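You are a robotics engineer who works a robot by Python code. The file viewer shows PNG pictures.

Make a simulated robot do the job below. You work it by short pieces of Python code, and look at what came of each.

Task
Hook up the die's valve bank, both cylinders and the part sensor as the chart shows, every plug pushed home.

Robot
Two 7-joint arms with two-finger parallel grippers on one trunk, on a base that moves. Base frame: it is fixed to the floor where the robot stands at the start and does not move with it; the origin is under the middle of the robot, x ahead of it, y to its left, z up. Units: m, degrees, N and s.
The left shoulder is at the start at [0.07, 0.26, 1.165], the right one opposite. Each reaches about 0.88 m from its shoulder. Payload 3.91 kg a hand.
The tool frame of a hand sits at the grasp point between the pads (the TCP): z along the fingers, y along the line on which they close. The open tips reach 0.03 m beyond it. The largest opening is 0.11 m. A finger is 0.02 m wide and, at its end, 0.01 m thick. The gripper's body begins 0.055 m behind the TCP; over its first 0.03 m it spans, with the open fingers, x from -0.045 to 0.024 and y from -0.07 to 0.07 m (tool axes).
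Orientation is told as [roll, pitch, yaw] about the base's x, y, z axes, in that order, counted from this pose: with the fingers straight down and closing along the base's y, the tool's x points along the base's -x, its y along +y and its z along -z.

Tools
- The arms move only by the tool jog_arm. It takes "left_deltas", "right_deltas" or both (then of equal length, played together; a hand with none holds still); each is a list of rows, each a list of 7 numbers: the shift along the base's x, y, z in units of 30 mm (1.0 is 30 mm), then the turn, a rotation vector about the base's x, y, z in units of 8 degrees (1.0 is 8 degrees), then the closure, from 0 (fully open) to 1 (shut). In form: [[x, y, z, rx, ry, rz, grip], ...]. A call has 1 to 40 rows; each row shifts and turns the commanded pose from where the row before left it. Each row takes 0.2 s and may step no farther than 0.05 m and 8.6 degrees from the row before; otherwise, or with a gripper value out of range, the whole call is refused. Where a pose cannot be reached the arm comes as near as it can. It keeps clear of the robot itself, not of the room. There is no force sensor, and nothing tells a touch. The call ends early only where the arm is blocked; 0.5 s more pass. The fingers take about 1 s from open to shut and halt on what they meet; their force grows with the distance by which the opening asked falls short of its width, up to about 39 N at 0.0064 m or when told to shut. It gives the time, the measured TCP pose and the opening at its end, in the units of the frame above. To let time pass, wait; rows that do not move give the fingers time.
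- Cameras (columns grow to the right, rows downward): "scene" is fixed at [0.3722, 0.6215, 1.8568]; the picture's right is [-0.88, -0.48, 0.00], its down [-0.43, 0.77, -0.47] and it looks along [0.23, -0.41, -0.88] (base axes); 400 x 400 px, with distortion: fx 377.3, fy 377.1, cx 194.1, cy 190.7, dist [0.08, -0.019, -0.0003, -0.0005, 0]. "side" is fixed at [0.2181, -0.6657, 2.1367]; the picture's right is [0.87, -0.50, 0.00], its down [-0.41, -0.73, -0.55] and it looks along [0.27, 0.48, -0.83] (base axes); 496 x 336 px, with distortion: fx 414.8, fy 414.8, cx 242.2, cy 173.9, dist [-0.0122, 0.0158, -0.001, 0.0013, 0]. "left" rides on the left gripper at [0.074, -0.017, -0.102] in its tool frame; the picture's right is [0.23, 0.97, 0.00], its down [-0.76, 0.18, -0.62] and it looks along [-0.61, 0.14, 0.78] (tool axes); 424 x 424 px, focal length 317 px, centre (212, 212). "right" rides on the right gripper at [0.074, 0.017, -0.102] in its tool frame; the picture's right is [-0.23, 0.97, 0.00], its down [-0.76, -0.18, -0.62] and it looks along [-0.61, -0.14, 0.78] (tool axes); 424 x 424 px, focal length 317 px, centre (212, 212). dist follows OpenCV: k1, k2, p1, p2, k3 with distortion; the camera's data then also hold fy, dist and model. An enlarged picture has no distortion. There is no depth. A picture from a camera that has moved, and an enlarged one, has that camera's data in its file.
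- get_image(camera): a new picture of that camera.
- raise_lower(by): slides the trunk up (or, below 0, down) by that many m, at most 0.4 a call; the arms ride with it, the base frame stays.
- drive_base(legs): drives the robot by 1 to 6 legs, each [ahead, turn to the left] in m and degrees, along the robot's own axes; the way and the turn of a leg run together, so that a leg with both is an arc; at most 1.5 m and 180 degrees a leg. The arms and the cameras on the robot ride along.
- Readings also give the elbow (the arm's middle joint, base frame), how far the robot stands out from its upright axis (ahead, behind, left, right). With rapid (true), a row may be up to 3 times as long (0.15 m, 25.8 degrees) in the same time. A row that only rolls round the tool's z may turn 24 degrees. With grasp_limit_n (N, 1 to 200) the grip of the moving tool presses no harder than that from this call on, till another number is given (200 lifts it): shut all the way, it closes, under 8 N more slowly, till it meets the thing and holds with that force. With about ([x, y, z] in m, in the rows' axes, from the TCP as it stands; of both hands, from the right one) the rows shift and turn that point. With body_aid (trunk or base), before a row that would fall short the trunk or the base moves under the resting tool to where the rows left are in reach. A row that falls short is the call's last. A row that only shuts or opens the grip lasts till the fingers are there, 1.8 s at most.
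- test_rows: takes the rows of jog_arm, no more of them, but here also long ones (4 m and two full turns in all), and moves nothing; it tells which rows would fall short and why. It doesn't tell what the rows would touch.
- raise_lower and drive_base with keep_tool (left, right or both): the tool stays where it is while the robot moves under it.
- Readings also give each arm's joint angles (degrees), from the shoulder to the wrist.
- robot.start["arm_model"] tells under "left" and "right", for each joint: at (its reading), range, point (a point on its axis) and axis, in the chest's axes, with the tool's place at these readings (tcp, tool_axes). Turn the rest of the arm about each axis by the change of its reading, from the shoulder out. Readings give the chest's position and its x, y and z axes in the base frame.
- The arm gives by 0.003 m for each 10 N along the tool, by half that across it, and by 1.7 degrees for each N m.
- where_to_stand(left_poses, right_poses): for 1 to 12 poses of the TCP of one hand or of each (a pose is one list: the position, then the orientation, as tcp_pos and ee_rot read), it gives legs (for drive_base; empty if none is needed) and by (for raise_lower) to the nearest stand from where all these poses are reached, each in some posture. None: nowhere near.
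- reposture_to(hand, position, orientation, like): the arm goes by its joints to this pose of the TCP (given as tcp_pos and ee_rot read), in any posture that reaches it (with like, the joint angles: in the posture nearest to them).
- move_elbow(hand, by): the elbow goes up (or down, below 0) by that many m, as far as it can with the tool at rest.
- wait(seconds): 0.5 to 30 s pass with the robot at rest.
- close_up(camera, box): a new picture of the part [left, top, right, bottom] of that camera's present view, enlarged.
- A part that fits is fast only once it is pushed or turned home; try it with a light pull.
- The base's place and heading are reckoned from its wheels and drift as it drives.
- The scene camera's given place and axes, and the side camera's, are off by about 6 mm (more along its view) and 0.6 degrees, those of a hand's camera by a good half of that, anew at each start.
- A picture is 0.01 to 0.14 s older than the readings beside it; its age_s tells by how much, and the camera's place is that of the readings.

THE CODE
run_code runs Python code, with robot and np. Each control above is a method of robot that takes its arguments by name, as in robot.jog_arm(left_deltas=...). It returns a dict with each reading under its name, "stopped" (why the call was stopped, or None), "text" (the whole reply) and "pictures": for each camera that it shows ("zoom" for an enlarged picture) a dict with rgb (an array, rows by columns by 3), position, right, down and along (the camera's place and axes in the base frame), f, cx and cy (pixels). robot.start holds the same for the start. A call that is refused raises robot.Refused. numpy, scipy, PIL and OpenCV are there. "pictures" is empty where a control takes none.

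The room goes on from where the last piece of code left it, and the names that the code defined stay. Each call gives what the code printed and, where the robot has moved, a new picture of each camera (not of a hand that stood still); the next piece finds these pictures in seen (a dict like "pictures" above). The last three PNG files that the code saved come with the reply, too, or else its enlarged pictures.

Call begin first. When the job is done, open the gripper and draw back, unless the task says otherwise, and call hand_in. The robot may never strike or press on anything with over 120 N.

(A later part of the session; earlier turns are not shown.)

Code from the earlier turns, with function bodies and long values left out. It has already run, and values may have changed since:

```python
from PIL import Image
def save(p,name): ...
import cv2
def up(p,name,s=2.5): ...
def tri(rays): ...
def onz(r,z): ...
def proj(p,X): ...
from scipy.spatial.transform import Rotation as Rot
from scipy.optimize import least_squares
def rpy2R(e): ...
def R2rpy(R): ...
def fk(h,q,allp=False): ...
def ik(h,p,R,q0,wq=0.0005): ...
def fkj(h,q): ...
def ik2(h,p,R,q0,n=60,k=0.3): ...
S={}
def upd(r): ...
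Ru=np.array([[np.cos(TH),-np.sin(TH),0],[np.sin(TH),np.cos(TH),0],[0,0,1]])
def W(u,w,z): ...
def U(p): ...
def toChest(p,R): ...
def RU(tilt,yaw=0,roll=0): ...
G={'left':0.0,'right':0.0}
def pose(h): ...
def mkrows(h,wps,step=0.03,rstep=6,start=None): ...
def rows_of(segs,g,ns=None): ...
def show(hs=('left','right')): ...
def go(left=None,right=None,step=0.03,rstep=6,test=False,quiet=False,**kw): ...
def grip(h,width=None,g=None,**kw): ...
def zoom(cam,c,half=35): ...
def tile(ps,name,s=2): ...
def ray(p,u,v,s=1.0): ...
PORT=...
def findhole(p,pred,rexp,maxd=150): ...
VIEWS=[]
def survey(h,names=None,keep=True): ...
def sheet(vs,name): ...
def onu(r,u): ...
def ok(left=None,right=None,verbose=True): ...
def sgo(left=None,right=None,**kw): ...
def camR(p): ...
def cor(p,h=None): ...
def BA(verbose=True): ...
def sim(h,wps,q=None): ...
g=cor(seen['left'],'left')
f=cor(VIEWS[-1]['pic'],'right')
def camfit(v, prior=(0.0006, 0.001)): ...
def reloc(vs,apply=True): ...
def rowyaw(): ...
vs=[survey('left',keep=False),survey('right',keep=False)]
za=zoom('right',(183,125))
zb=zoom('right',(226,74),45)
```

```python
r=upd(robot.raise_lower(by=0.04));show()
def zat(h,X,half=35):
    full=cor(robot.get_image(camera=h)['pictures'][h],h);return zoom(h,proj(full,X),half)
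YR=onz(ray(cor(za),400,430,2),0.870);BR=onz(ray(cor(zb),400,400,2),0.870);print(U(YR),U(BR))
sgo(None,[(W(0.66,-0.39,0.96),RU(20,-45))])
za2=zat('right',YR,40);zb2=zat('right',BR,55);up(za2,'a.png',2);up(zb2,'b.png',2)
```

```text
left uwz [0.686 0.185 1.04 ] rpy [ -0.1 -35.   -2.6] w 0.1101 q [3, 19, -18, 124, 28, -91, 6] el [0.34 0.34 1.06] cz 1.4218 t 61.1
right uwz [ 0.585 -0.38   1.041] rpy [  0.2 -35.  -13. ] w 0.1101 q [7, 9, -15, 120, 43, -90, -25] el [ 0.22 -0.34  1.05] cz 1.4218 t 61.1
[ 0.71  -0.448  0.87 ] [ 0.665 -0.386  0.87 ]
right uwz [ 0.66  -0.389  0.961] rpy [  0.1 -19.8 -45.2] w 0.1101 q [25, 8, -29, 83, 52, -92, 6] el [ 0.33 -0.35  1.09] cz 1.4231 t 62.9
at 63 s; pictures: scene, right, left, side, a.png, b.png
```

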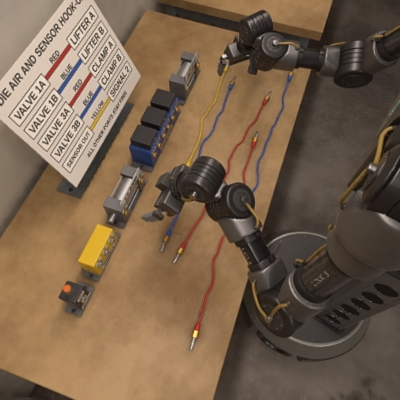

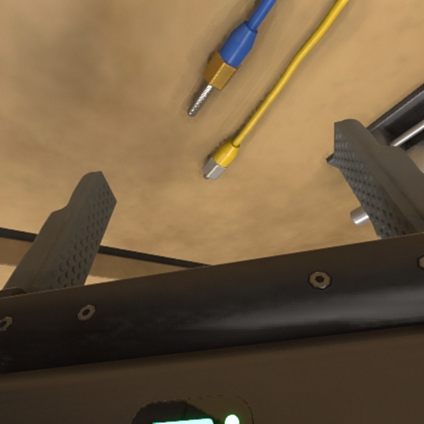

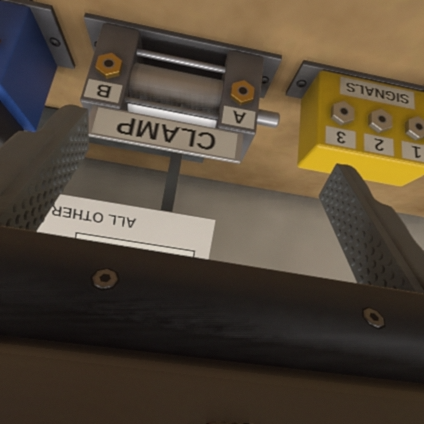

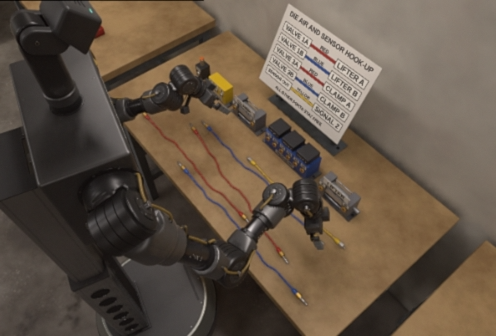

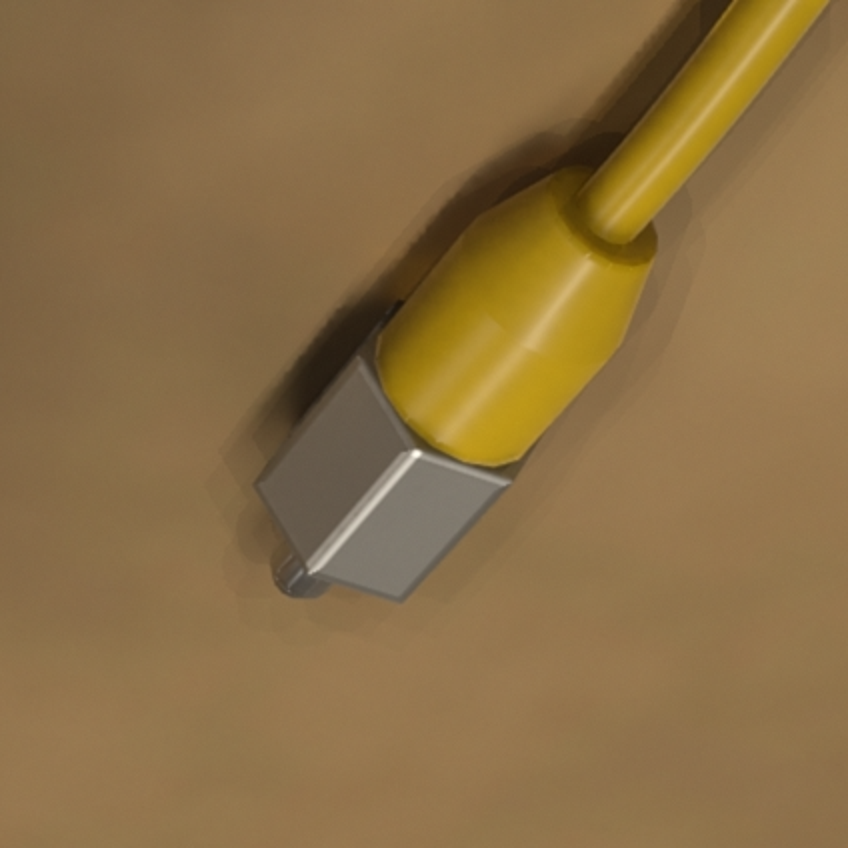

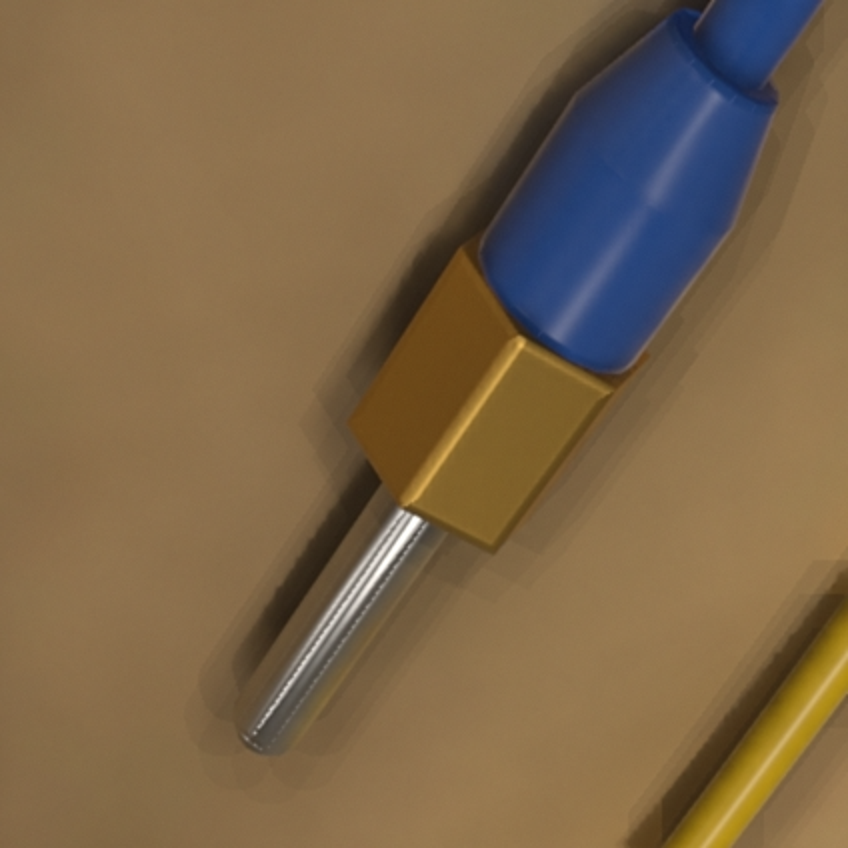

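```python
np.set_printoptions(precision=4,suppress=True,linewidth=160)
def t2(a,ua,b,ub,s=2):
    X,e=tri([ray(cor(a),*ua,s),ray(cor(b),*ub,s)]);return X,e
for nm,A,B,pp in[('Y',za,za2,{'top rear':((402,472),(416,452)),'top front':((237,540),(310,572)),'near rear':((369,371),(360,356)),'near front':((203,436),(256,486)),'far rear':((457,515),(511,482)),'far front':((292,579),(401,602)),'cable root':((640,328),(612,215))}),
 ('B',zb,zb2,{'top rear':((535,405),(519,339)),'top front':((357,480),(404,506)),'near rear':((503,295),(464,247)),'near front':((325,373),(350,423)),'far rear':((567,464),(612,393)),'far front':((393,535),(494,552)),'tip':((58,570),(260,742)),'cable root':((772,266),(730,58))})]:
    for k,(p,q) in pp.items():
        X,e=t2(A,p,B,q);print(nm,k,np.round(U(X)*1000,1),round(e[0]*1000,2))
```

```text
Y top rear [ 708.6 -447.6  874.5] 0.52
Y top front [ 709.2 -462.9  874.6] 0.69
Y near rear [ 704.2 -447.2  867.8] 0.68
Y near front [ 704.9 -462.8  867.7] 0.43
Y far rear [ 716.5 -446.9  874.7] 0.47
Y far front [ 717.2 -462.6  874.6] 0.5
Y cable root [ 712.4 -427.4  867. ] 0.61
B top rear [ 665.2 -375.3  874.9] 0.45
B top front [ 665.5 -390.8  874.7] 0.6
B near rear [ 661.4 -375.3  867. ] 0.52
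B near front [ 661.4 -390.9  867.2] 0.45
B far rear [ 673.3 -375.3  874.8] 0.36
B far front [ 673.6 -390.8  874.5] 0.54
B tip [ 670.2 -420.1  867.6] 0.45
B cable root [ 669.3 -355.3  867.6] 0.55
at 63 s; pictures: none, as the robot has not moved
```

```python
ZP=0.8676
sgo(None,[(W(0.60,-0.33,1.0),RU(35,0))])
G['left']=1-0.032/0.11
wp=[(W(0.68,0.12,0.98),RU(25,45)),(W(0.69,0.0,0.95),RU(12,85)),(W(0.693,-0.015,0.935),RU(10,90))]
print(ok(wp+[(W(0.695,-0.015,0.893),RU(10,90))]))
if sgo(wp):
    z1=zat('left',W(0.695,-0.004,ZP),50);up(z1,'a.png',2)
```

```text
right uwz [ 0.5989 -0.3303  0.9998] rpy [ -1.  -34.1   0.1] w 0.1101 q [6, -9, -6, 113, 51, -84, -61] el [ 0.24 -0.23  1.05] cz 1.4197 t 66.4
True
left uwz [ 0.6924 -0.0152  0.9349] rpy [ 0.  -9.9 90.1] w 0.0319 q [30, -3, -41, 71, 37, -108, 103] el [0.47 0.15 1.11] cz 1.42 t 70.5
at 71 s; pictures: scene, right, left, side, a.png
```

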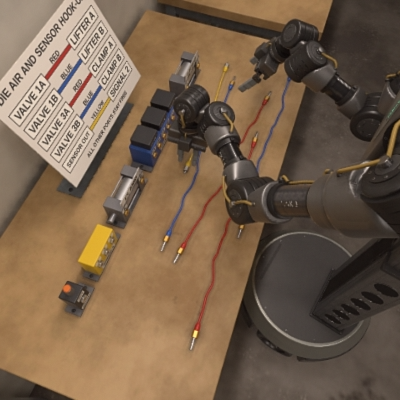

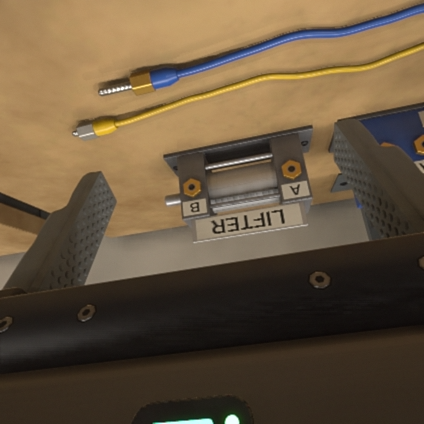

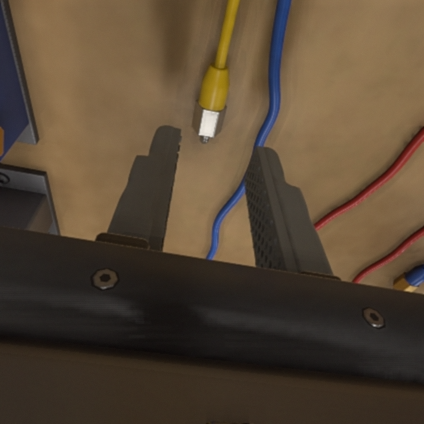

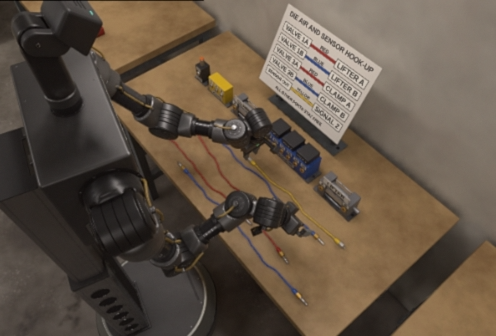

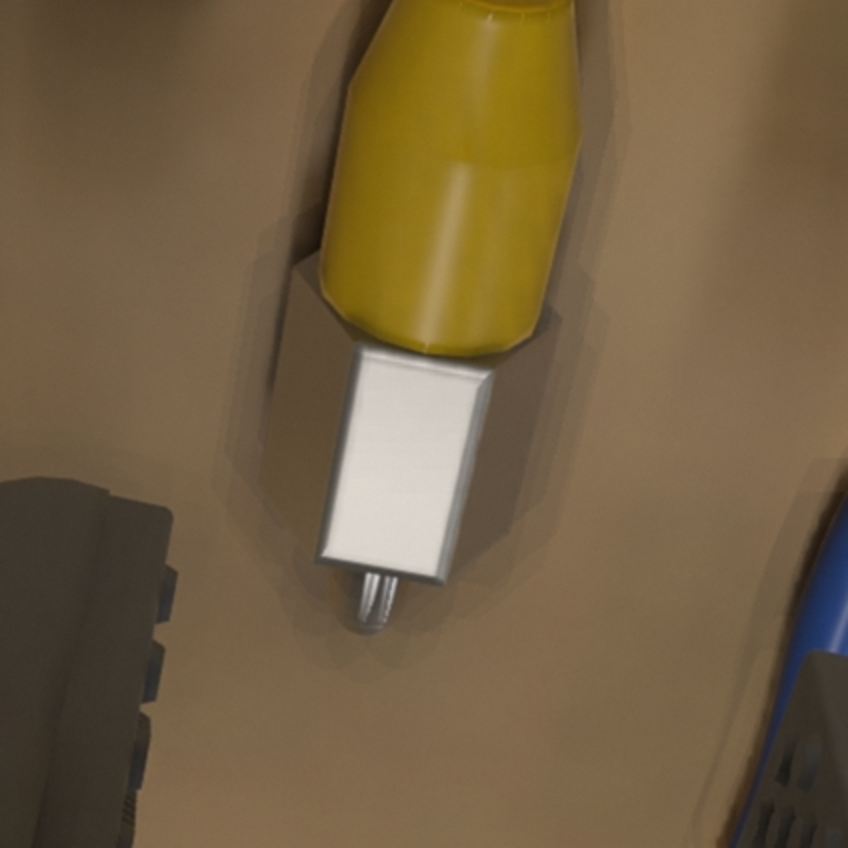

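```python
from scipy.ndimage import map_coordinates
HR=0.0081;HL=0.016
def prof(kind):
    return [(-0.036,0.0046),(-0.028,0.0066),(-0.016,0.0066)],([(0,0.0030),(0.0285,0.0030),(0.030,0.0015)] if kind!='Y' else [(0,0.0025),(0.0085,0.0025),(0.010,0.0012)])
def PR(a): return Ru@Rot.from_euler('ZYX',[a[0],-a[1],a[2]],degrees=True).as_matrix()   # yaw, nose-up pitch, roll
def hexv(x,i): a=np.radians(60*i);return np.array([x,HR*np.cos(a),HR*np.sin(a)])
def segs_of(kind,p,R,o):
    c=R.T@(o-p);out=[]
    vis=[(np.array([0,np.cos(np.radians(60*i+30)),np.sin(np.radians(60*i+30))])@c)>0.007 for i in range(6)]
    for i in range(6):
        if vis[i] or vis[i-1]: out.append(('hex',hexv(-HL,i),hexv(0,i)))
        if vis[i]:
            out.append(('hexf',hexv(0,i),hexv(0,i+1)));out.append(('hexr',hexv(-HL,i),hexv(-HL,i+1)))
    d=np.hypot(c[1],c[2]);a0=np.arctan2(c[2],c[1])
    for nm,pr in zip(('boot','stem'),prof(kind)):
        for (x0,r0),(x1,r1) in zip(pr[:-1],pr[1:]):
            k=(r1-r0)/(x1-x0);cs=(r0+k*(c[0]-x0))/d
            if abs(cs)>=1:continue
            for s in(1,-1):
                a=a0+s*np.arccos(cs);e=np.array([0,np.cos(a),np.sin(a)])
                out.append((nm,np.array([x0,0,0])+r0*e,np.array([x1,0,0])+r1*e))
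    return out
def pj(c,X):
    X=np.atleast_2d(X)-c['position'];z=X@c['along'];return np.c_[c['cx']+c['f']*(X@c['right'])/z,c['cy']+c['f']*(X@c['down'])/z]
def hidden(X,c):
    # model point X hidden by the hex/boot body (camera c in model frame)
    t=np.linspace(0.0012,0.05,60)[:,None];d=(c-X)/np.linalg.norm(c-X);Q=X+t*d;r=np.hypot(Q[:,1],Q[:,2])
    return (((Q[:,0]<0)&(Q[:,0]>-HL)&(r<0.0069))|((Q[:,0]<-HL)&(Q[:,0]>-0.03)&(r<0.0062))).any()
def overlay(z,kind,p,a,name=None,extra=None,s=2,c=None):
    c=c or cor(z);R=PR(a);im=np.ascontiguousarray(np.array(Image.fromarray(np.asarray(z['rgb']).astype(np.uint8)).resize((424*s,424*s),Image.BICUBIC)))
    def ln(A,B,col):
        q=pj(c,np.array([A,B]))*s-0.5;cv2.line(im,tuple(np.round(q[0]*16).astype(int)),tuple(np.round(q[1]*16).astype(int)),col,1,cv2.LINE_AA,4)
    for nm,A,B in segs_of(kind,p,R,c['position']): ln(p+R@A,p+R@B,(0,255,0))
    for x,r in(prof(kind)[0][0],prof(kind)[1][-1]):
        for t in np.arange(0,360,20):
            ln(*[p+R@np.array([x,r*np.cos(np.radians(tt)),r*np.sin(np.radians(tt))]) for tt in(t,t+20)],(0,255,255))
    for A,B in extra or []: ln(A,B,(255,0,255))
    if name:Image.fromarray(im).save(name)
    return im
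def efit(zs,kind,p,a,free,ranges=(14,8,5,3,3),cams=None,use=None,masks=None,prior=None):
    # free: indices into [u,w,z,yaw,pitch,roll]
    x=np.r_[U(p)*1000,a].astype(float);x00=x.copy();cams=cams or [cor(z) for z in zs]
    ims=[cv2.GaussianBlur(np.sqrt(np.asarray(z['rgb']).astype(np.float32)),(0,0),0.8) for z in zs]
    for rg in ranges:
        M=[];p=Ru@x[:3]/1000;R=PR(x[3:])
        for j,(c,im) in enumerate(zip(cams,ims)):
            cm=R.T@(c['position']-p)
            for nm,A,B in segs_of(kind,p,R,c['position']):
                if use and nm not in use[j]:continue
                q=pj(c,np.array([p+R@A,p+R@B]));L=np.linalg.norm(q[1]-q[0])
                if L<6:continue
                tg=(q[1]-q[0])/L;n=np.array([-tg[1],tg[0]]);N=max(2,int(L/6))
                for t in(np.arange(N)+.5)/N:
                    X=A+t*(B-A)
                    if hidden(X,cm):continue
                    u=pj(c,p+R@X)[0]
                    if not(rg+2<u[0]<422-rg and rg+2<u[1]<422-rg):continue
                    if masks and masks[j] is not None and masks[j](p+R@X,c):continue
                    ss=np.arange(-rg-1,rg+1.01,0.5);pts=u-0.5+ss[:,None,None]*n+np.array([-2,0,2])[None,:,None]*tg
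                    v=np.stack([map_coordinates(im[...,k],[pts[...,1],pts[...,0]],order=1).mean(1) for k in range(3)],1)
                    g=np.linalg.norm(v[4:]-v[:-4],axis=1);sc=ss[2:-2];i=np.argmax(np.minimum(g,3)*np.exp(-(sc/rg)**2*0.7)+1e-3*g)
                    if g[i]<0.25:continue
                    M.append((j,X,n,u+sc[i]*n))
        def f(y):
            xx=x.copy();xx[free]=y;p=Ru@xx[:3]/1000;R=PR(xx[3:])
            r=[(pj(cams[j],p+R@X)[0]-m)@n for j,X,n,m in M]
            return np.r_[r,(xx-x00)*(0.02 if prior is None else np.array(prior))]
        s=least_squares(f,x[free],loss='cauchy',f_scale=max(1,rg/4));x[free]=s.x
    print('fit',np.round(x,2),'n',len(M),'med',round(float(np.median(abs(s.fun[:-6]))),2))
    return Ru@x[:3]/1000,x[3:]
c=cor(z1);Q=[U(onz(ray(c,*q,2),ZP+0.007)) for q in[(357,346),(495,369),(317,561),(444,584)]];print(np.array(Q)*1000)
fr=(Q[2]+Q[3])/2;d=fr-(Q[0]+Q[1])/2;p=W(fr[0],fr[1],ZP);a=[np.degrees(np.arctan2(d[1],d[0])),0,0];print(U(p),a)
p,a=efit([z1],'Y',p,a,[0,1,3]);overlay(z1,'Y',p,a,'a.png');
p2,a2=efit([z1],'Y',p,a,[0,1,2,3,5])
```

```text
[[701.0311 -12.6094 874.6   ]
 [692.6566 -13.1705 874.6   ]
 [700.412    2.9741 874.6   ]
 [692.1181   2.632  874.6   ]]
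[0.6963 0.0028 0.8676] [np.float64(92.11228720151328), 0, 0]
fit [696.86   2.88 867.6   91.52   0.     0.  ] n 155 med 1.0
fit [696.78   0.2  872.22  92.56   0.    -2.48] n 174 med 0.59
at 71 s; pictures: a.png
```

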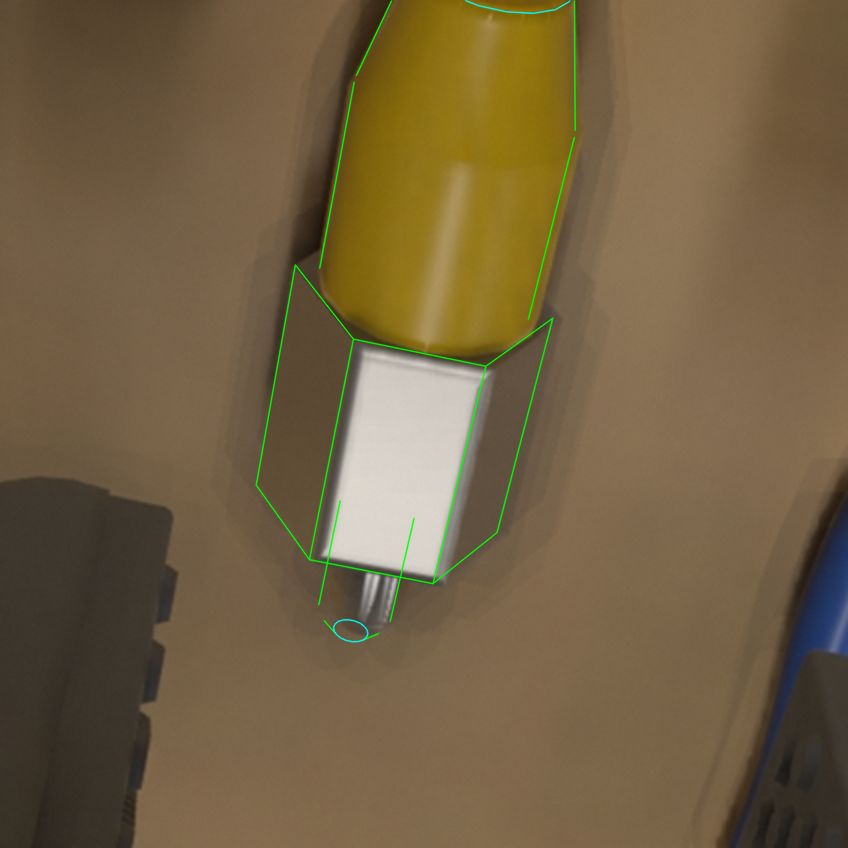

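```python
pY,aY=efit([za,za2],'Y',W(0.7131,-0.4628,ZP),[-88,0,0],[0,1,2,3,4,5])
pB,aB=efit([zb,zb2],'A',W(0.6695,-0.3908,ZP),[-89,0,0],[0,1,2,3,4,5])
Image.fromarray(np.hstack([overlay(za,'Y',pY,aY),overlay(za2,'Y',pY,aY)])).save('a.png')
Image.fromarray(np.hstack([overlay(zb,'A',pB,aB),overlay(zb2,'A',pB,aB)])).save('b.png')
```

```text
fit [ 712.51 -461.3   868.1   -85.28   -2.35   -2.71] n 266 med 0.83
fit [ 668.73 -390.9   868.58  -88.85   -0.77   -3.84] n 364 med 0.54
at 71 s; pictures: a.png, b.png
```

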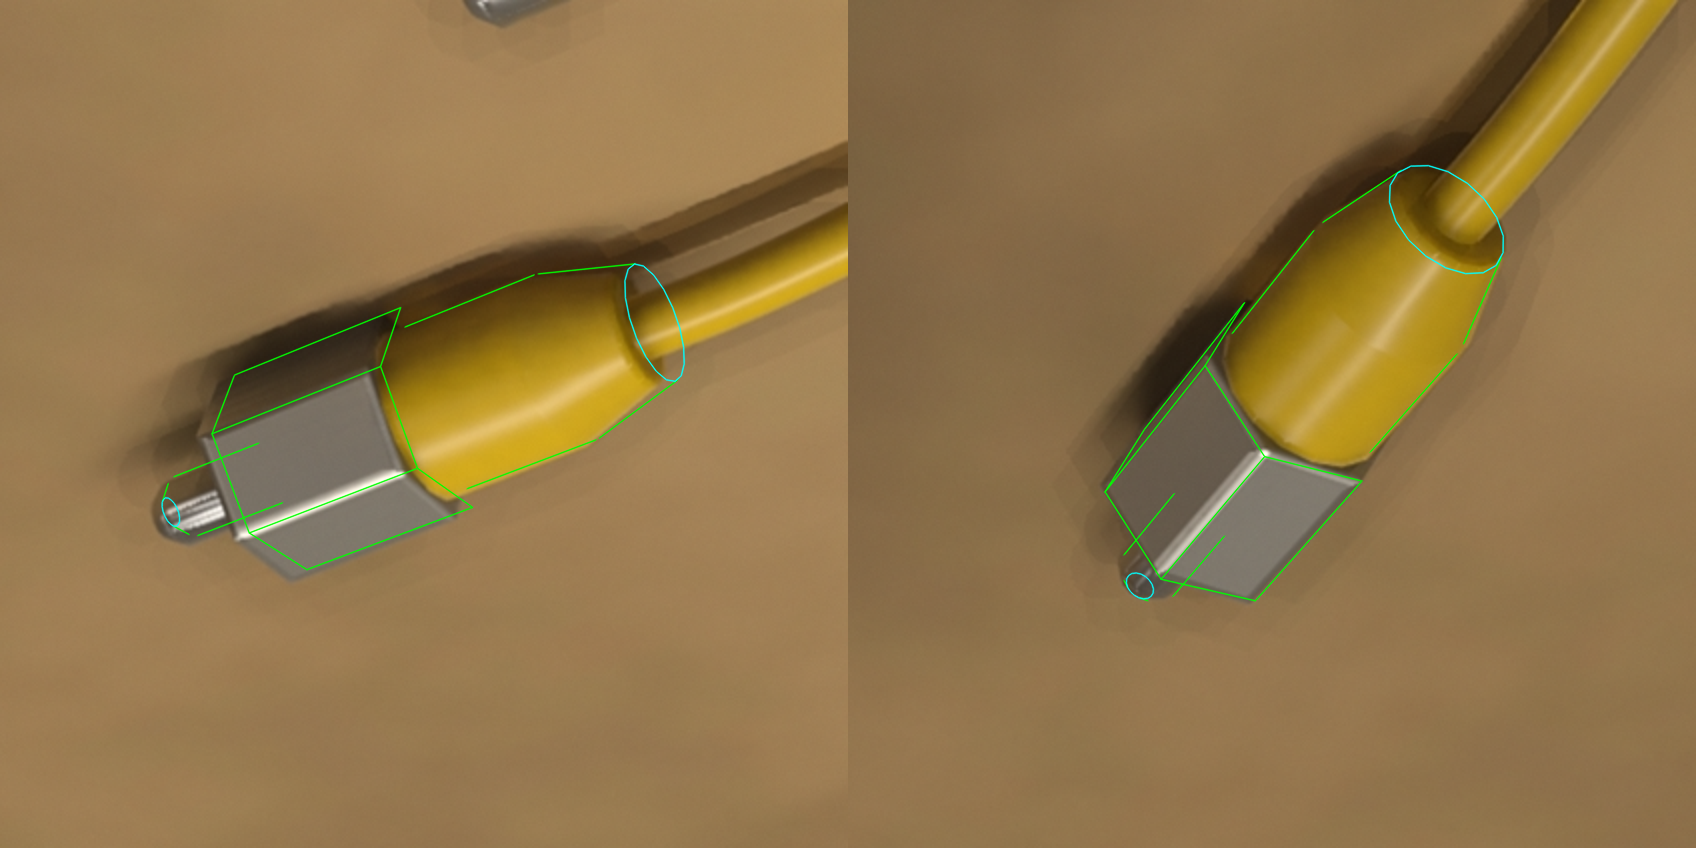

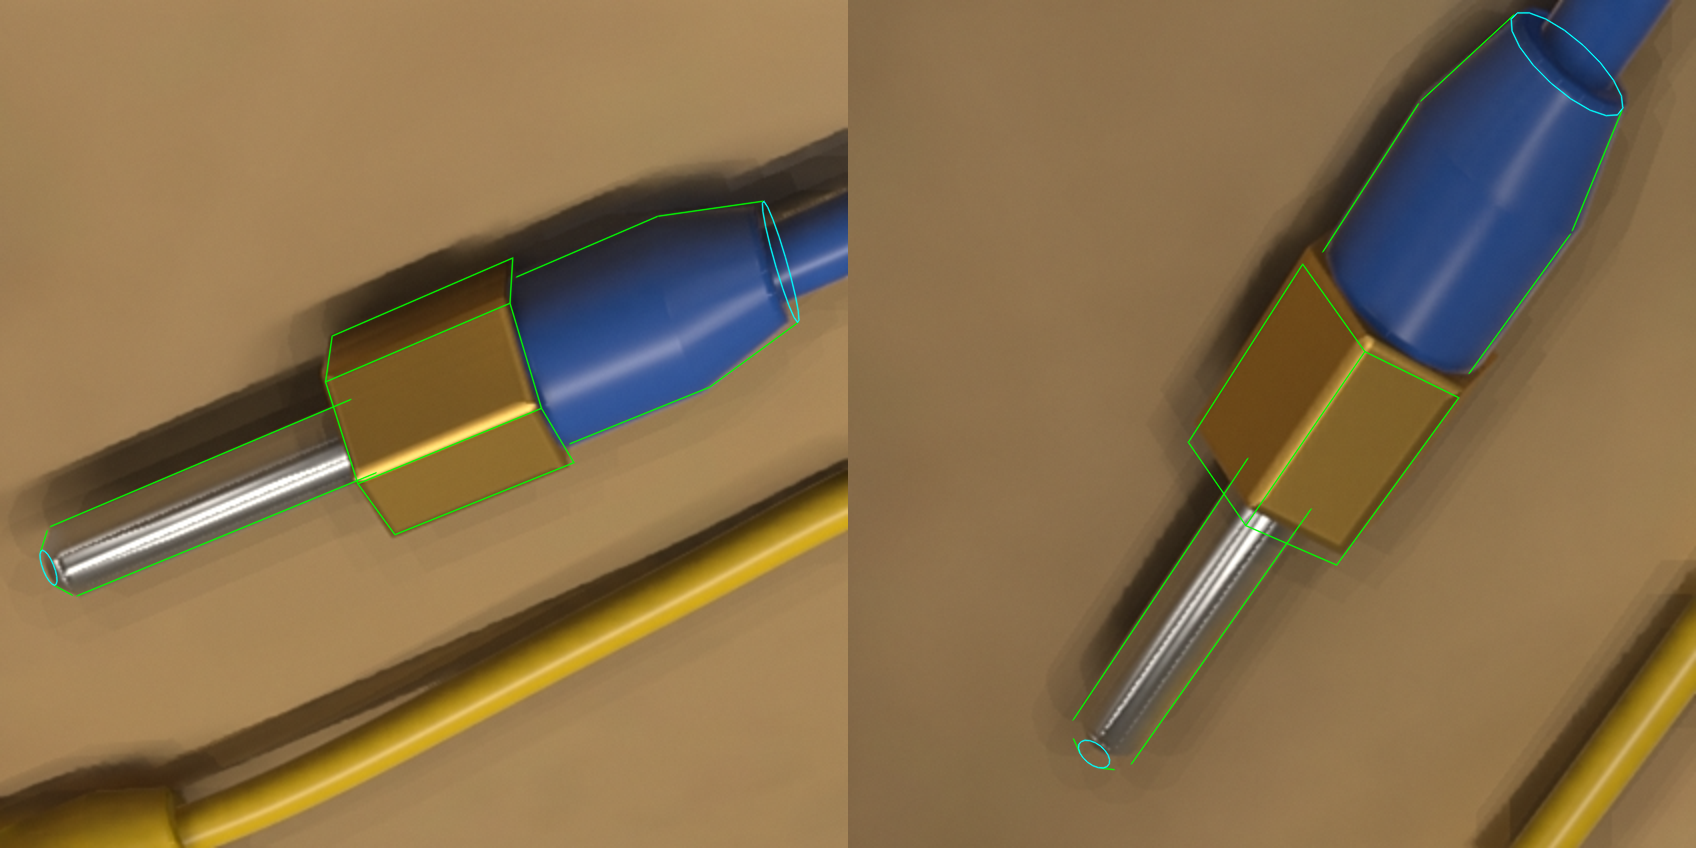

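```python
HR=0.0082
def prof(kind):
    return [(-0.0358,0.0044),(-0.028,0.0068),(-0.016,0.0068)],([(0,0.0030),(0.0285,0.0030),(0.030,0.0016)] if kind!='Y' else [(0,0.0029),(0.0095,0.0029),(0.011,0.0016)])
TILT=10;FWD=0.0185;ZG=0.893
def gpose(p,yaw,dz=0):
    d=Ru@np.array([np.cos(np.radians(yaw)),np.sin(np.radians(yaw)),0]);t=np.array(p)-FWD*d;t[2]=ZG+dz
    return t,RU(TILT,yaw)
pl=W(0.6964,0.0028,ZP);yl=92
sgo([gpose(pl,yl,0.02)]);sgo([gpose(pl,yl,0.0)],step=0.008)
z1=zat('left',pl-W(0,0.008,0),60);overlay(z1,'Y',pl,[yl,0,0],'a.png')
```

```text
left uwz [ 0.6983 -0.0165  0.9122] rpy [ -0.1 -10.   91.7] w 0.0319 q [30, -5, -38, 65, 37, -102, 103] el [0.46 0.14 1.11] cz 1.4195 t 71.2
left uwz [ 0.6963 -0.0161  0.8921] rpy [ -0.1 -10.   91.7] w 0.0319 q [29, -6, -36, 62, 37, -98, 102] el [0.46 0.13 1.1 ] cz 1.4195 t 72.2
at 72 s; pictures: scene, left, side, a.png
```

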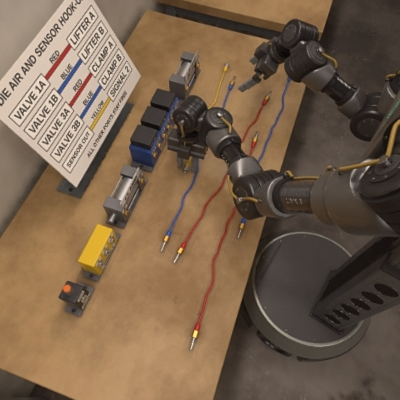

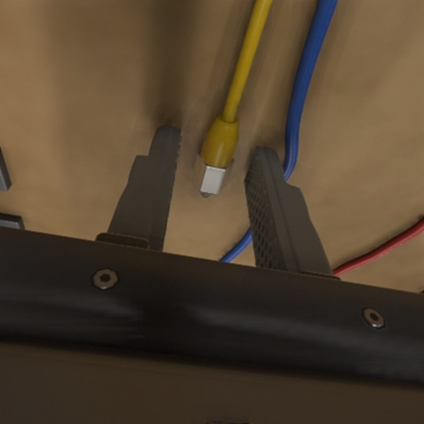

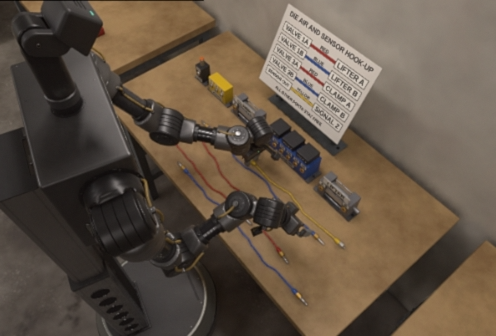

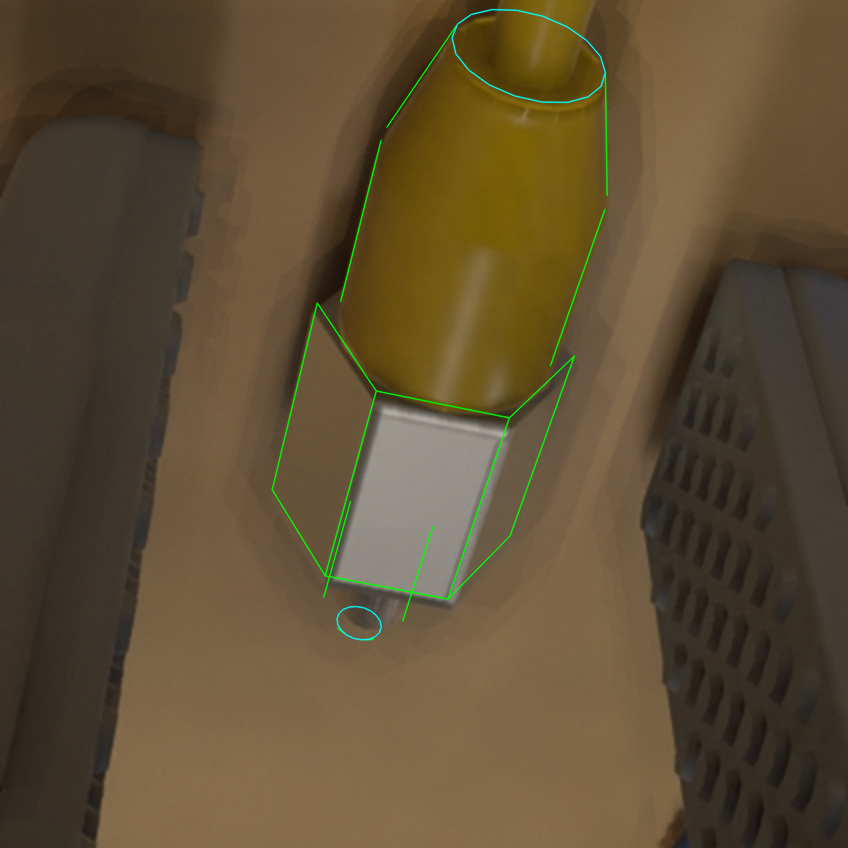

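```python
def totool(h,X,St=None):
    St=St or S;return rpy2R(St[h+'_ee_rot']).T@(np.array(X)-np.array(St[h+'_tcp_pos']))
def fromtool(h,x,St=None):
    St=St or S;return rpy2R(St[h+'_ee_rot'])@np.array(x)+np.array(St[h+'_tcp_pos'])
c=cor(z1)
for uv in[(732,260),(642,510),(680,775)]:
    o,d=ray(c,*uv,2);o2=totool('left',o);d2=pose('left')[1].T@d;X=o2+d2*(0.0165-o2[1])/d2[1];print(X,U(fromtool('left',X)))
grip('left',g=1.0)
z2=zat('left',pl-W(0,0.008,0),60)
p,R=pose('left');sgo([(p+[0,0,0.04],R)],step=0.015)
z3=robot.close_up(camera='left',box=[156,104,276,224])['pictures']['zoom'];z3['cam']='left'
tile([z2,z3],'a.png')
```

```text
[0.0074 0.0165 0.0302] [ 0.6799 -0.0187  0.8611]
[-0.0122  0.0165  0.0305] [0.6793 0.0007 0.8641]
[-0.0122  0.0165  0.0021] [ 0.6794 -0.0043  0.8921]
left width 0.0156
left uwz [ 0.6961 -0.015   0.933 ] rpy [ -0.2 -10.   91.8] w 0.0156 q [30, -3, -40, 70, 38, -107, 103] el [0.47 0.15 1.11] cz 1.4195 t 73.8
at 74 s; pictures: scene, left, side, a.png
```

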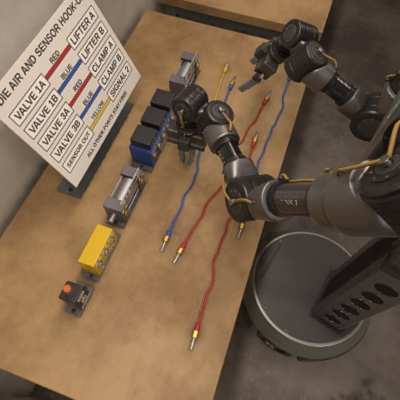

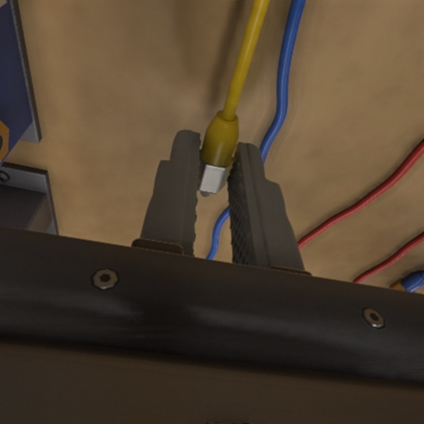

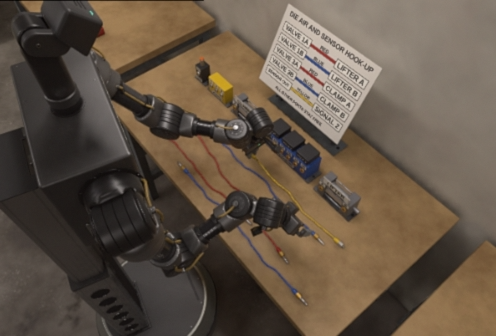

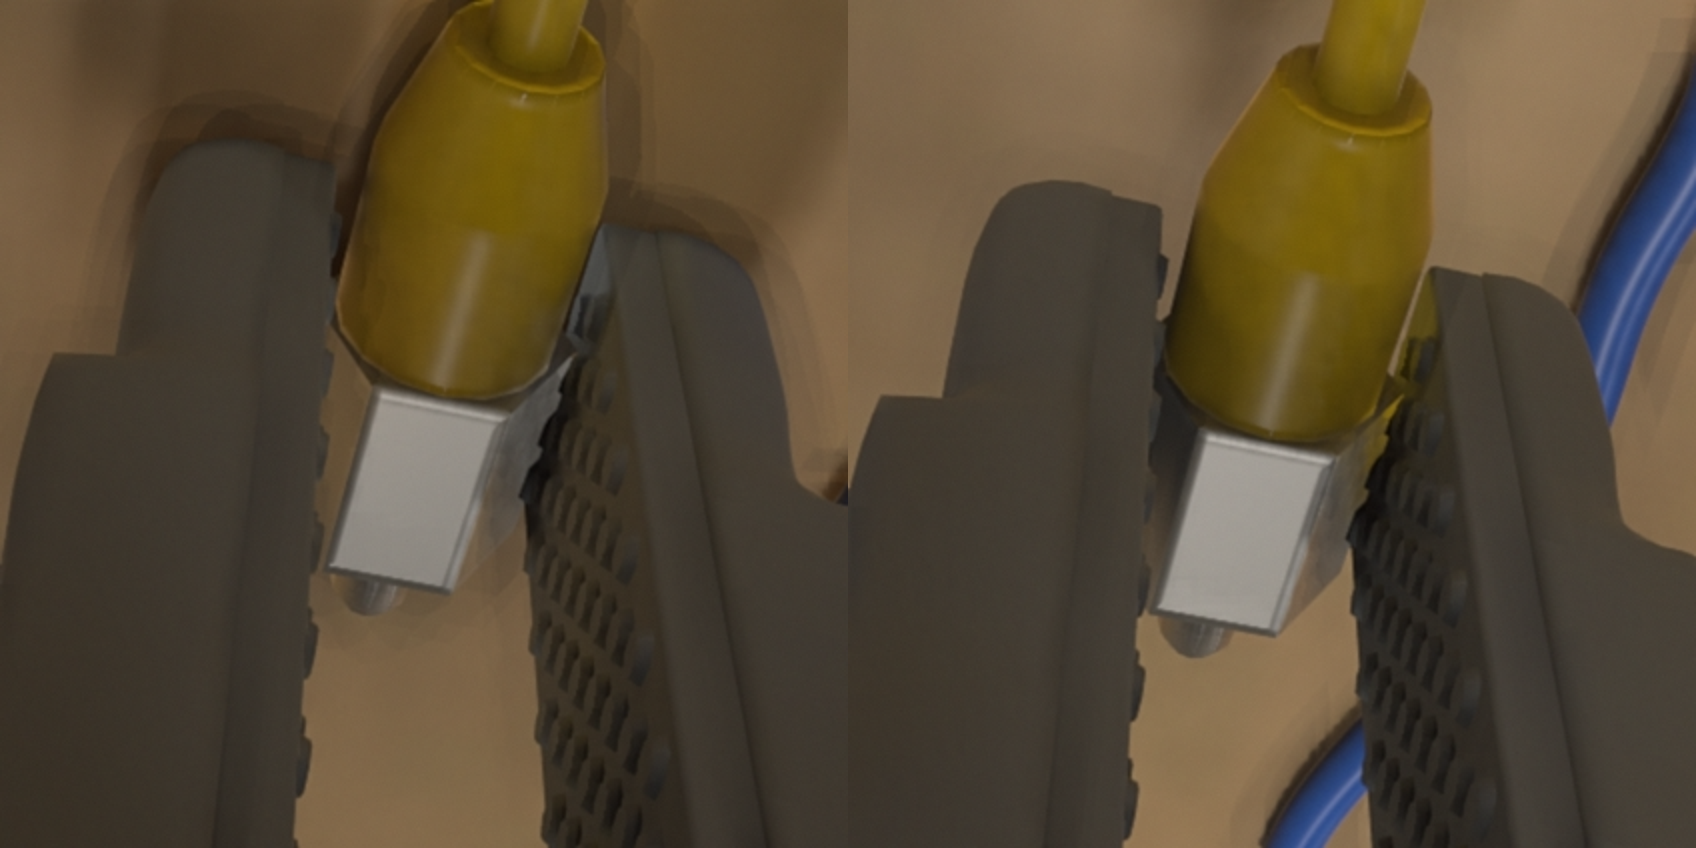

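```python
# plug pose in the tool frame, from the grasp
Sg=z1['S'];INH={'left':(totool('left',pl,Sg),rpy2R(Sg['left_ee_rot']).T@PR([yl,0,0]))};print(INH)
wp=[(W(0.705,0.1,0.93),RU(10,90)),(W(0.705,0.35,0.925),RU(10,90)),(W(0.705,0.56,0.925),RU(10,85))]
print(ok(wp+[(W(0.72,0.50,0.935),RU(10,45)),(W(0.73,0.453,0.935),RU(10,0)),(W(0.77,0.453,0.935),RU(10,0))]))
sgo(wp,step=0.02)
```

```text
{'left': (array([-0.0144, -0.0006,  0.0274]), array([[-0.9848,  0.0043, -0.1736],
       [ 0.0047,  1.    , -0.0017],
       [ 0.1736, -0.0025, -0.9848]]))}
True
left uwz [0.7036 0.5604 0.924 ] rpy [ 0.1 -9.8 85.2] w 0.0156 q [18, 24, 32, 69, 24, -92, 36] el [0.44 0.37 1.1 ] cz 1.4195 t 80.4
at 80 s; pictures: scene, left, side
```

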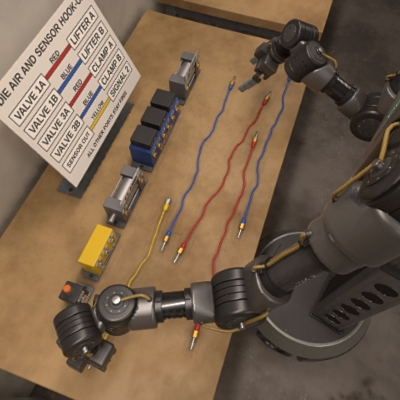

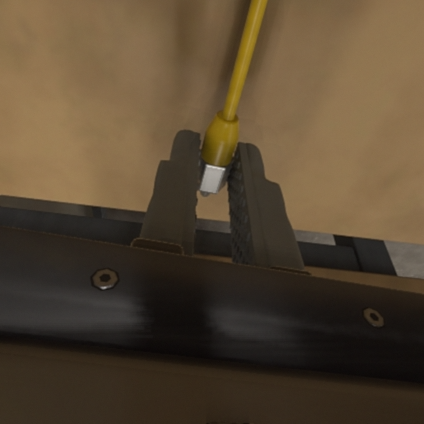

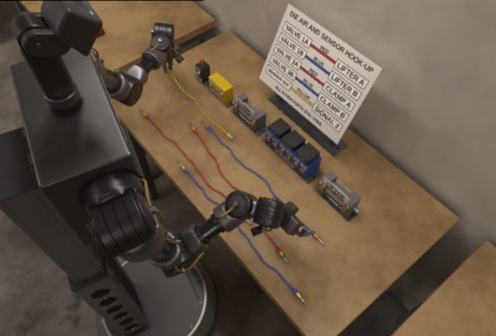

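```python
def axisu(): y=np.radians(rowyaw());return Ru@np.array([np.cos(y),np.sin(y),0])
def ipose(h,port,gap,off=(0,0)):
    # TCP pose that puts the hex face 'gap' before the port, plug axis along the port axis
    pt,Rt=INH[h];ax=Rt[:,0];R=RU(TILT,rowyaw());a=R@ax;b=axisu()
    v=np.cross(a,b);R=Rot.from_rotvec(v/max(np.linalg.norm(v),1e-9)*np.arctan2(np.linalg.norm(v),a@b)).as_matrix()@R
    return PORT[port]-gap*b+W(0,off[0],off[1])-R@pt,R
CT={}
for h in('left','right'):
    p=robot.get_image(camera=h)['pictures'][h];Rt=pose(h)[1];CT[h]=(totool(h,p['position']),Rt.T@camR(p))
print(CT)
def viewpose(h,tcp,T,px=(212,150),roll=0):
    def f(x):
        R=RU(x[0],x[1],roll);o=tcp+R@CT[h][0];c=(R@CT[h][1]).T@(T-o);return 212+317.3*c[:2]/c[2]-px
    d=U(T-tcp);s=least_squares(f,[40,np.degrees(np.arctan2(d[1],d[0]))]);return tcp,RU(s.x[0],s.x[1],roll)
sgo([(W(0.72,0.50,0.935),RU(10,45)),ipose('left','SE',0.045)],step=0.02)
r=upd(robot.drive_base(legs=[[0,18]],keep_tool='left'));show();print(S['robot x, y, heading'])
for t in[(0.62,0.05,0.96),(0.62,0.0,0.96),(0.62,-0.05,0.96),(0.66,-0.05,0.96),(0.62,-0.1,0.96)]:
    vp=viewpose('right',W(*t),PORT['SE']);print(t,R2rpy(Ru.T@vp[1]),ok(None,[vp]))
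```

```text
{'left': (array([ 0.0737, -0.0188, -0.1018]), array([[ 0.2281, -0.7625, -0.6055],
       [ 0.9736,  0.1789,  0.1415],
       [ 0.0005, -0.6218,  0.7832]])), 'right': (array([ 0.0742,  0.0189, -0.1021]), array([[-0.2282, -0.7609, -0.6074],
       [ 0.9736, -0.1784, -0.1423],
       [-0.0001, -0.6239,  0.7815]]))}
left uwz [0.7246 0.4525 0.934 ] rpy [  0.2 -10.   -0.2] w 0.0156 q [19, 10, 47, 83, -14, -95, -21] el [0.43 0.29 1.08] cz 1.4195 t 83.7
left uwz [0.7266 0.4509 0.934 ] rpy [ -0.1 -10.1  -0.2] w 0.0156 q [30, 7, 19, 67, -12, -88, -13] el [0.41 0.34 1.11] cz 1.4195 t 87.2
right uwz [ 0.6795 -0.176   1.0004] rpy [ -1.3 -34.   18.3] w 0.1101 q [6, -9, -6, 113, 51, -84, -60] el [ 0.31 -0.19  1.05] cz 1.4195 t 87.2
[0.1489, 0.0241, 14.1]
right hand would fall short: row 1 (row 1: the arm would meet the robot's body; short by 0.237 m and 61.0 degrees; another posture of the arm reaches the last pose; with body_aid the robot looks for a place from which the rows are in reach)
(0.62, 0.05, 0.96) [  0.     -59.0083  72.7564] False
right hand would fall short: row 1 (row 1: the arm would meet the robot's body; short by 0.19 m and 63.0 degrees; another posture of the arm reaches the last pose; with body_aid the robot looks for a place from which the rows are in reach)
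(0.62, 0.0, 0.96) [  0.     -59.3975  75.097 ] False
right hand would fall short: row 1 (row 1: the arm would meet the robot's body; short by 0.145 m and 64.0 degrees; another posture of the arm reaches the last pose; with body_aid the robot looks for a place from which the rows are in reach)
(0.62, -0.05, 0.96) [  0.     -59.7229  77.0255] False
right hand would fall short: row 1 (row 1: the arm would meet the robot's body; short by 0.134 m and 69.0 degrees; another posture of the arm reaches the last pose; with body_aid the robot looks for a place from which the rows are in reach)
(0.66, -0.05, 0.96) [  0.     -59.6504  81.2009] False
right hand would fall short: row 1 (row 1: the arm would meet the robot's body; short by 0.105 m and 66.0 degrees; another posture of the arm reaches the last pose; with body_aid the robot looks for a place from which the rows are in reach)
(0.62, -0.1, 0.96) [ -0.     -59.998   78.6386] False
at 87 s; pictures: scene, right, left, side
```

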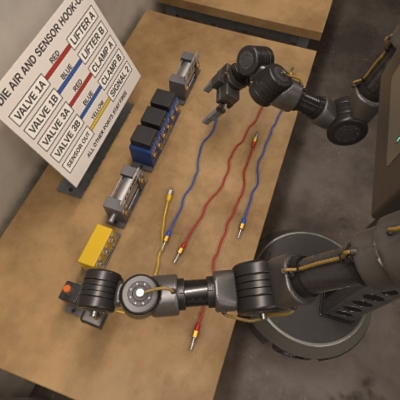

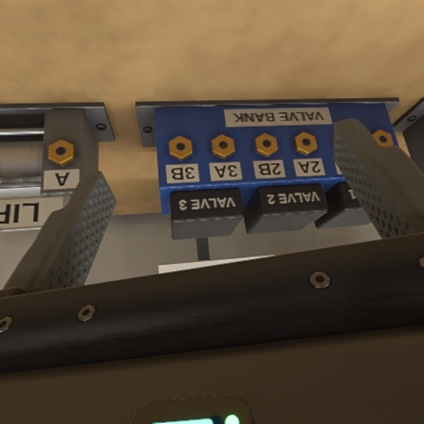

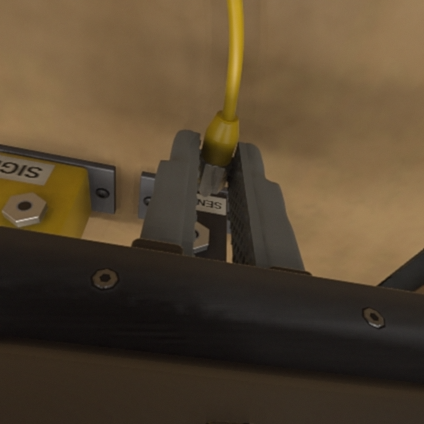

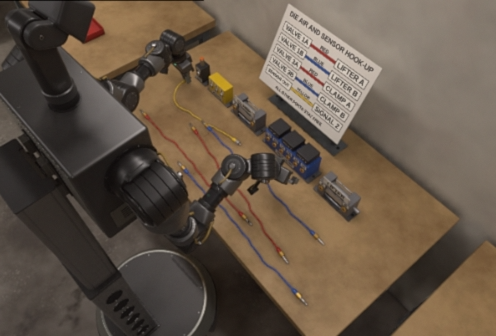

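```python
vs=[survey('left',keep=False),survey('right',keep=False)];print([list(v['obs']) for v in vs]);reloc(vs);print(rowyaw())
for t in[(0.62,0.05,0.96),(0.62,-0.05,0.96),(0.58,0.0,0.98),(0.55,0.05,0.98)]:
  for px in[(212,150),(330,60)]:
    vp=viewpose('right',W(*t),PORT['SE'],px);print(t,px,np.round(R2rpy(Ru.T@vp[1])))
    for s in([30,30,-60,90,0,-50,0],[40,30,-70,80,-40,-30,60],[20,10,-30,100,50,-60,-60]):
        q,e,m,ps=ik2('right',*toChest(*vp),s);print('    ',np.round(q),round(e,3))
```

```text
[['S1'], ['LA', '3B', '3A', '2B', '2A', '1A']]
reloc mm [-1.5824 -0.6963] deg 0.11040236059842948 cost 2.6807964146389103
0.34837339974611176
(0.62, 0.05, 0.96) (212, 150) [  0. -59.  73.]
     [ 23.  22. -52.  94. -34. -18.  32.] 0.0
     [ 30.  26. -64.  94. -25. -16.  38.] 0.0
     [ 17.  16. -37.  93. -44. -22.  25.] 0.0
(0.62, 0.05, 0.96) (330, 60) [  0. -72.  46.]
     [ 10.  18. -58.  97.  10. -19.  20.] 0.0
     [ 15.  21. -67.  97.  16. -20.  24.] 0.0
     [  2.  12. -42.  97.  -2. -19.  11.] 0.0
(0.62, -0.05, 0.96) (212, 150) [  0. -60.  77.]
     [ 23.  35. -50.  96. -38.  -4.  33.] 0.0
     [ 30.  38. -63.  97. -29.  -2.  37.] 0.0
     [ 18.  31. -38.  95. -47.  -7.  28.] 0.0
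(0.62, -0.05, 0.96) (330, 60) [ -0. -72.  51.]
     [  7.  32. -49. 102.  -3. -10.  27.] 0.0
     [ 14.  36. -62. 102.   7. -10.  32.] 0.0
     [ -4.  17. -20. 101. -28. -12.  14.] 0.0
(0.58, 0.0, 0.98) (212, 150) [ -0. -57.  71.]
     [ 18.  30. -49. 108. -35. -24.  37.] 0.0
     [ 25.  34. -63. 108. -25. -22.  41.] 0.0
     [ 12.  24. -37. 107. -44. -26.  32.] 0.0
(0.58, 0.0, 0.98) (330, 60) [  0. -69.  45.]
     [  4.  26. -57. 110.  12. -26.  18.] 0.0
     [ 10.  29. -66. 110.  19. -26.  21.] 0.0
     [ -6.  17. -37. 110.  -4. -25.  10.] 0.0
(0.55, 0.05, 0.98) (212, 150) [  0. -57.  65.]
     [ 13.  23. -52. 111. -24. -36.  32.] 0.0
     [ 21.  27. -65. 111. -16. -35.  37.] 0.0
     [  4.  15. -37. 110. -36. -38.  25.] 0.0
(0.55, 0.05, 0.98) (330, 60) [  0. -69.  38.]
     [  2.  17. -66. 109.  31. -29.   6.] 0.0
     [  5.  18. -70. 108.  34. -30.   7.] 0.0
     [ -4.  13. -56. 109.  23. -28.   2.] 0.0
at 87 s; pictures: 323_zoom.png, 324_zoom.png, 325_zoom.png
```

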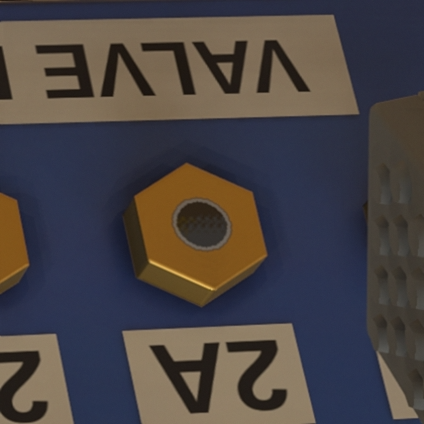

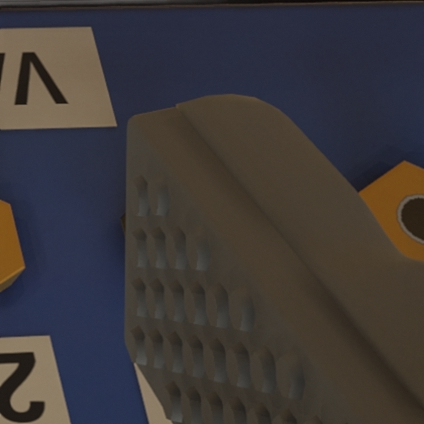

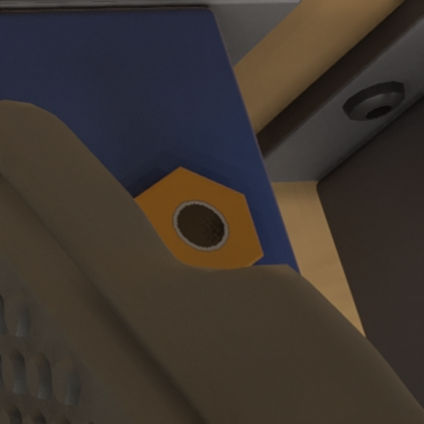

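```python
vp=viewpose('right',W(0.62,0.05,0.97),PORT['SE'],(212,140))
paths=[[(W(0.68,-0.25,1.0),RU(60,-10)),(W(0.66,-0.2,1.0),RU(70,20)),(W(0.64,-0.1,0.99),RU(65,50)),vp],
[(W(0.66,-0.18,1.0),RU(60,-20)),(W(0.64,-0.05,1.0),RU(70,10)),(W(0.63,0.0,0.99),RU(65,50)),vp],
[(W(0.66,-0.3,1.0),RU(50,0)),(W(0.66,-0.3,1.0),RU(60,45)),(W(0.63,-0.2,0.99),RU(60,70)),vp]]
for pth in paths:
    if ok(None,pth):
        go(None,pth);break
```

```text
right hand would fall short: row 1, 2, 3, 4 (row 1: the arm would meet the robot's body; short by 0.073 m and 37.0 degrees; another posture of the arm reaches the last pose; with body_aid the robot looks for a place from which the rows are in reach)
right uwz [0.6201 0.0493 0.9695] rpy [  0.2 -59.8  72.4] w 0.1101 q [22, 21, -48, 95, -36, -19, 32] el [ 0.4  -0.35  1.09] cz 1.4193 t 92.9
at 93 s; pictures: scene, right, side
```

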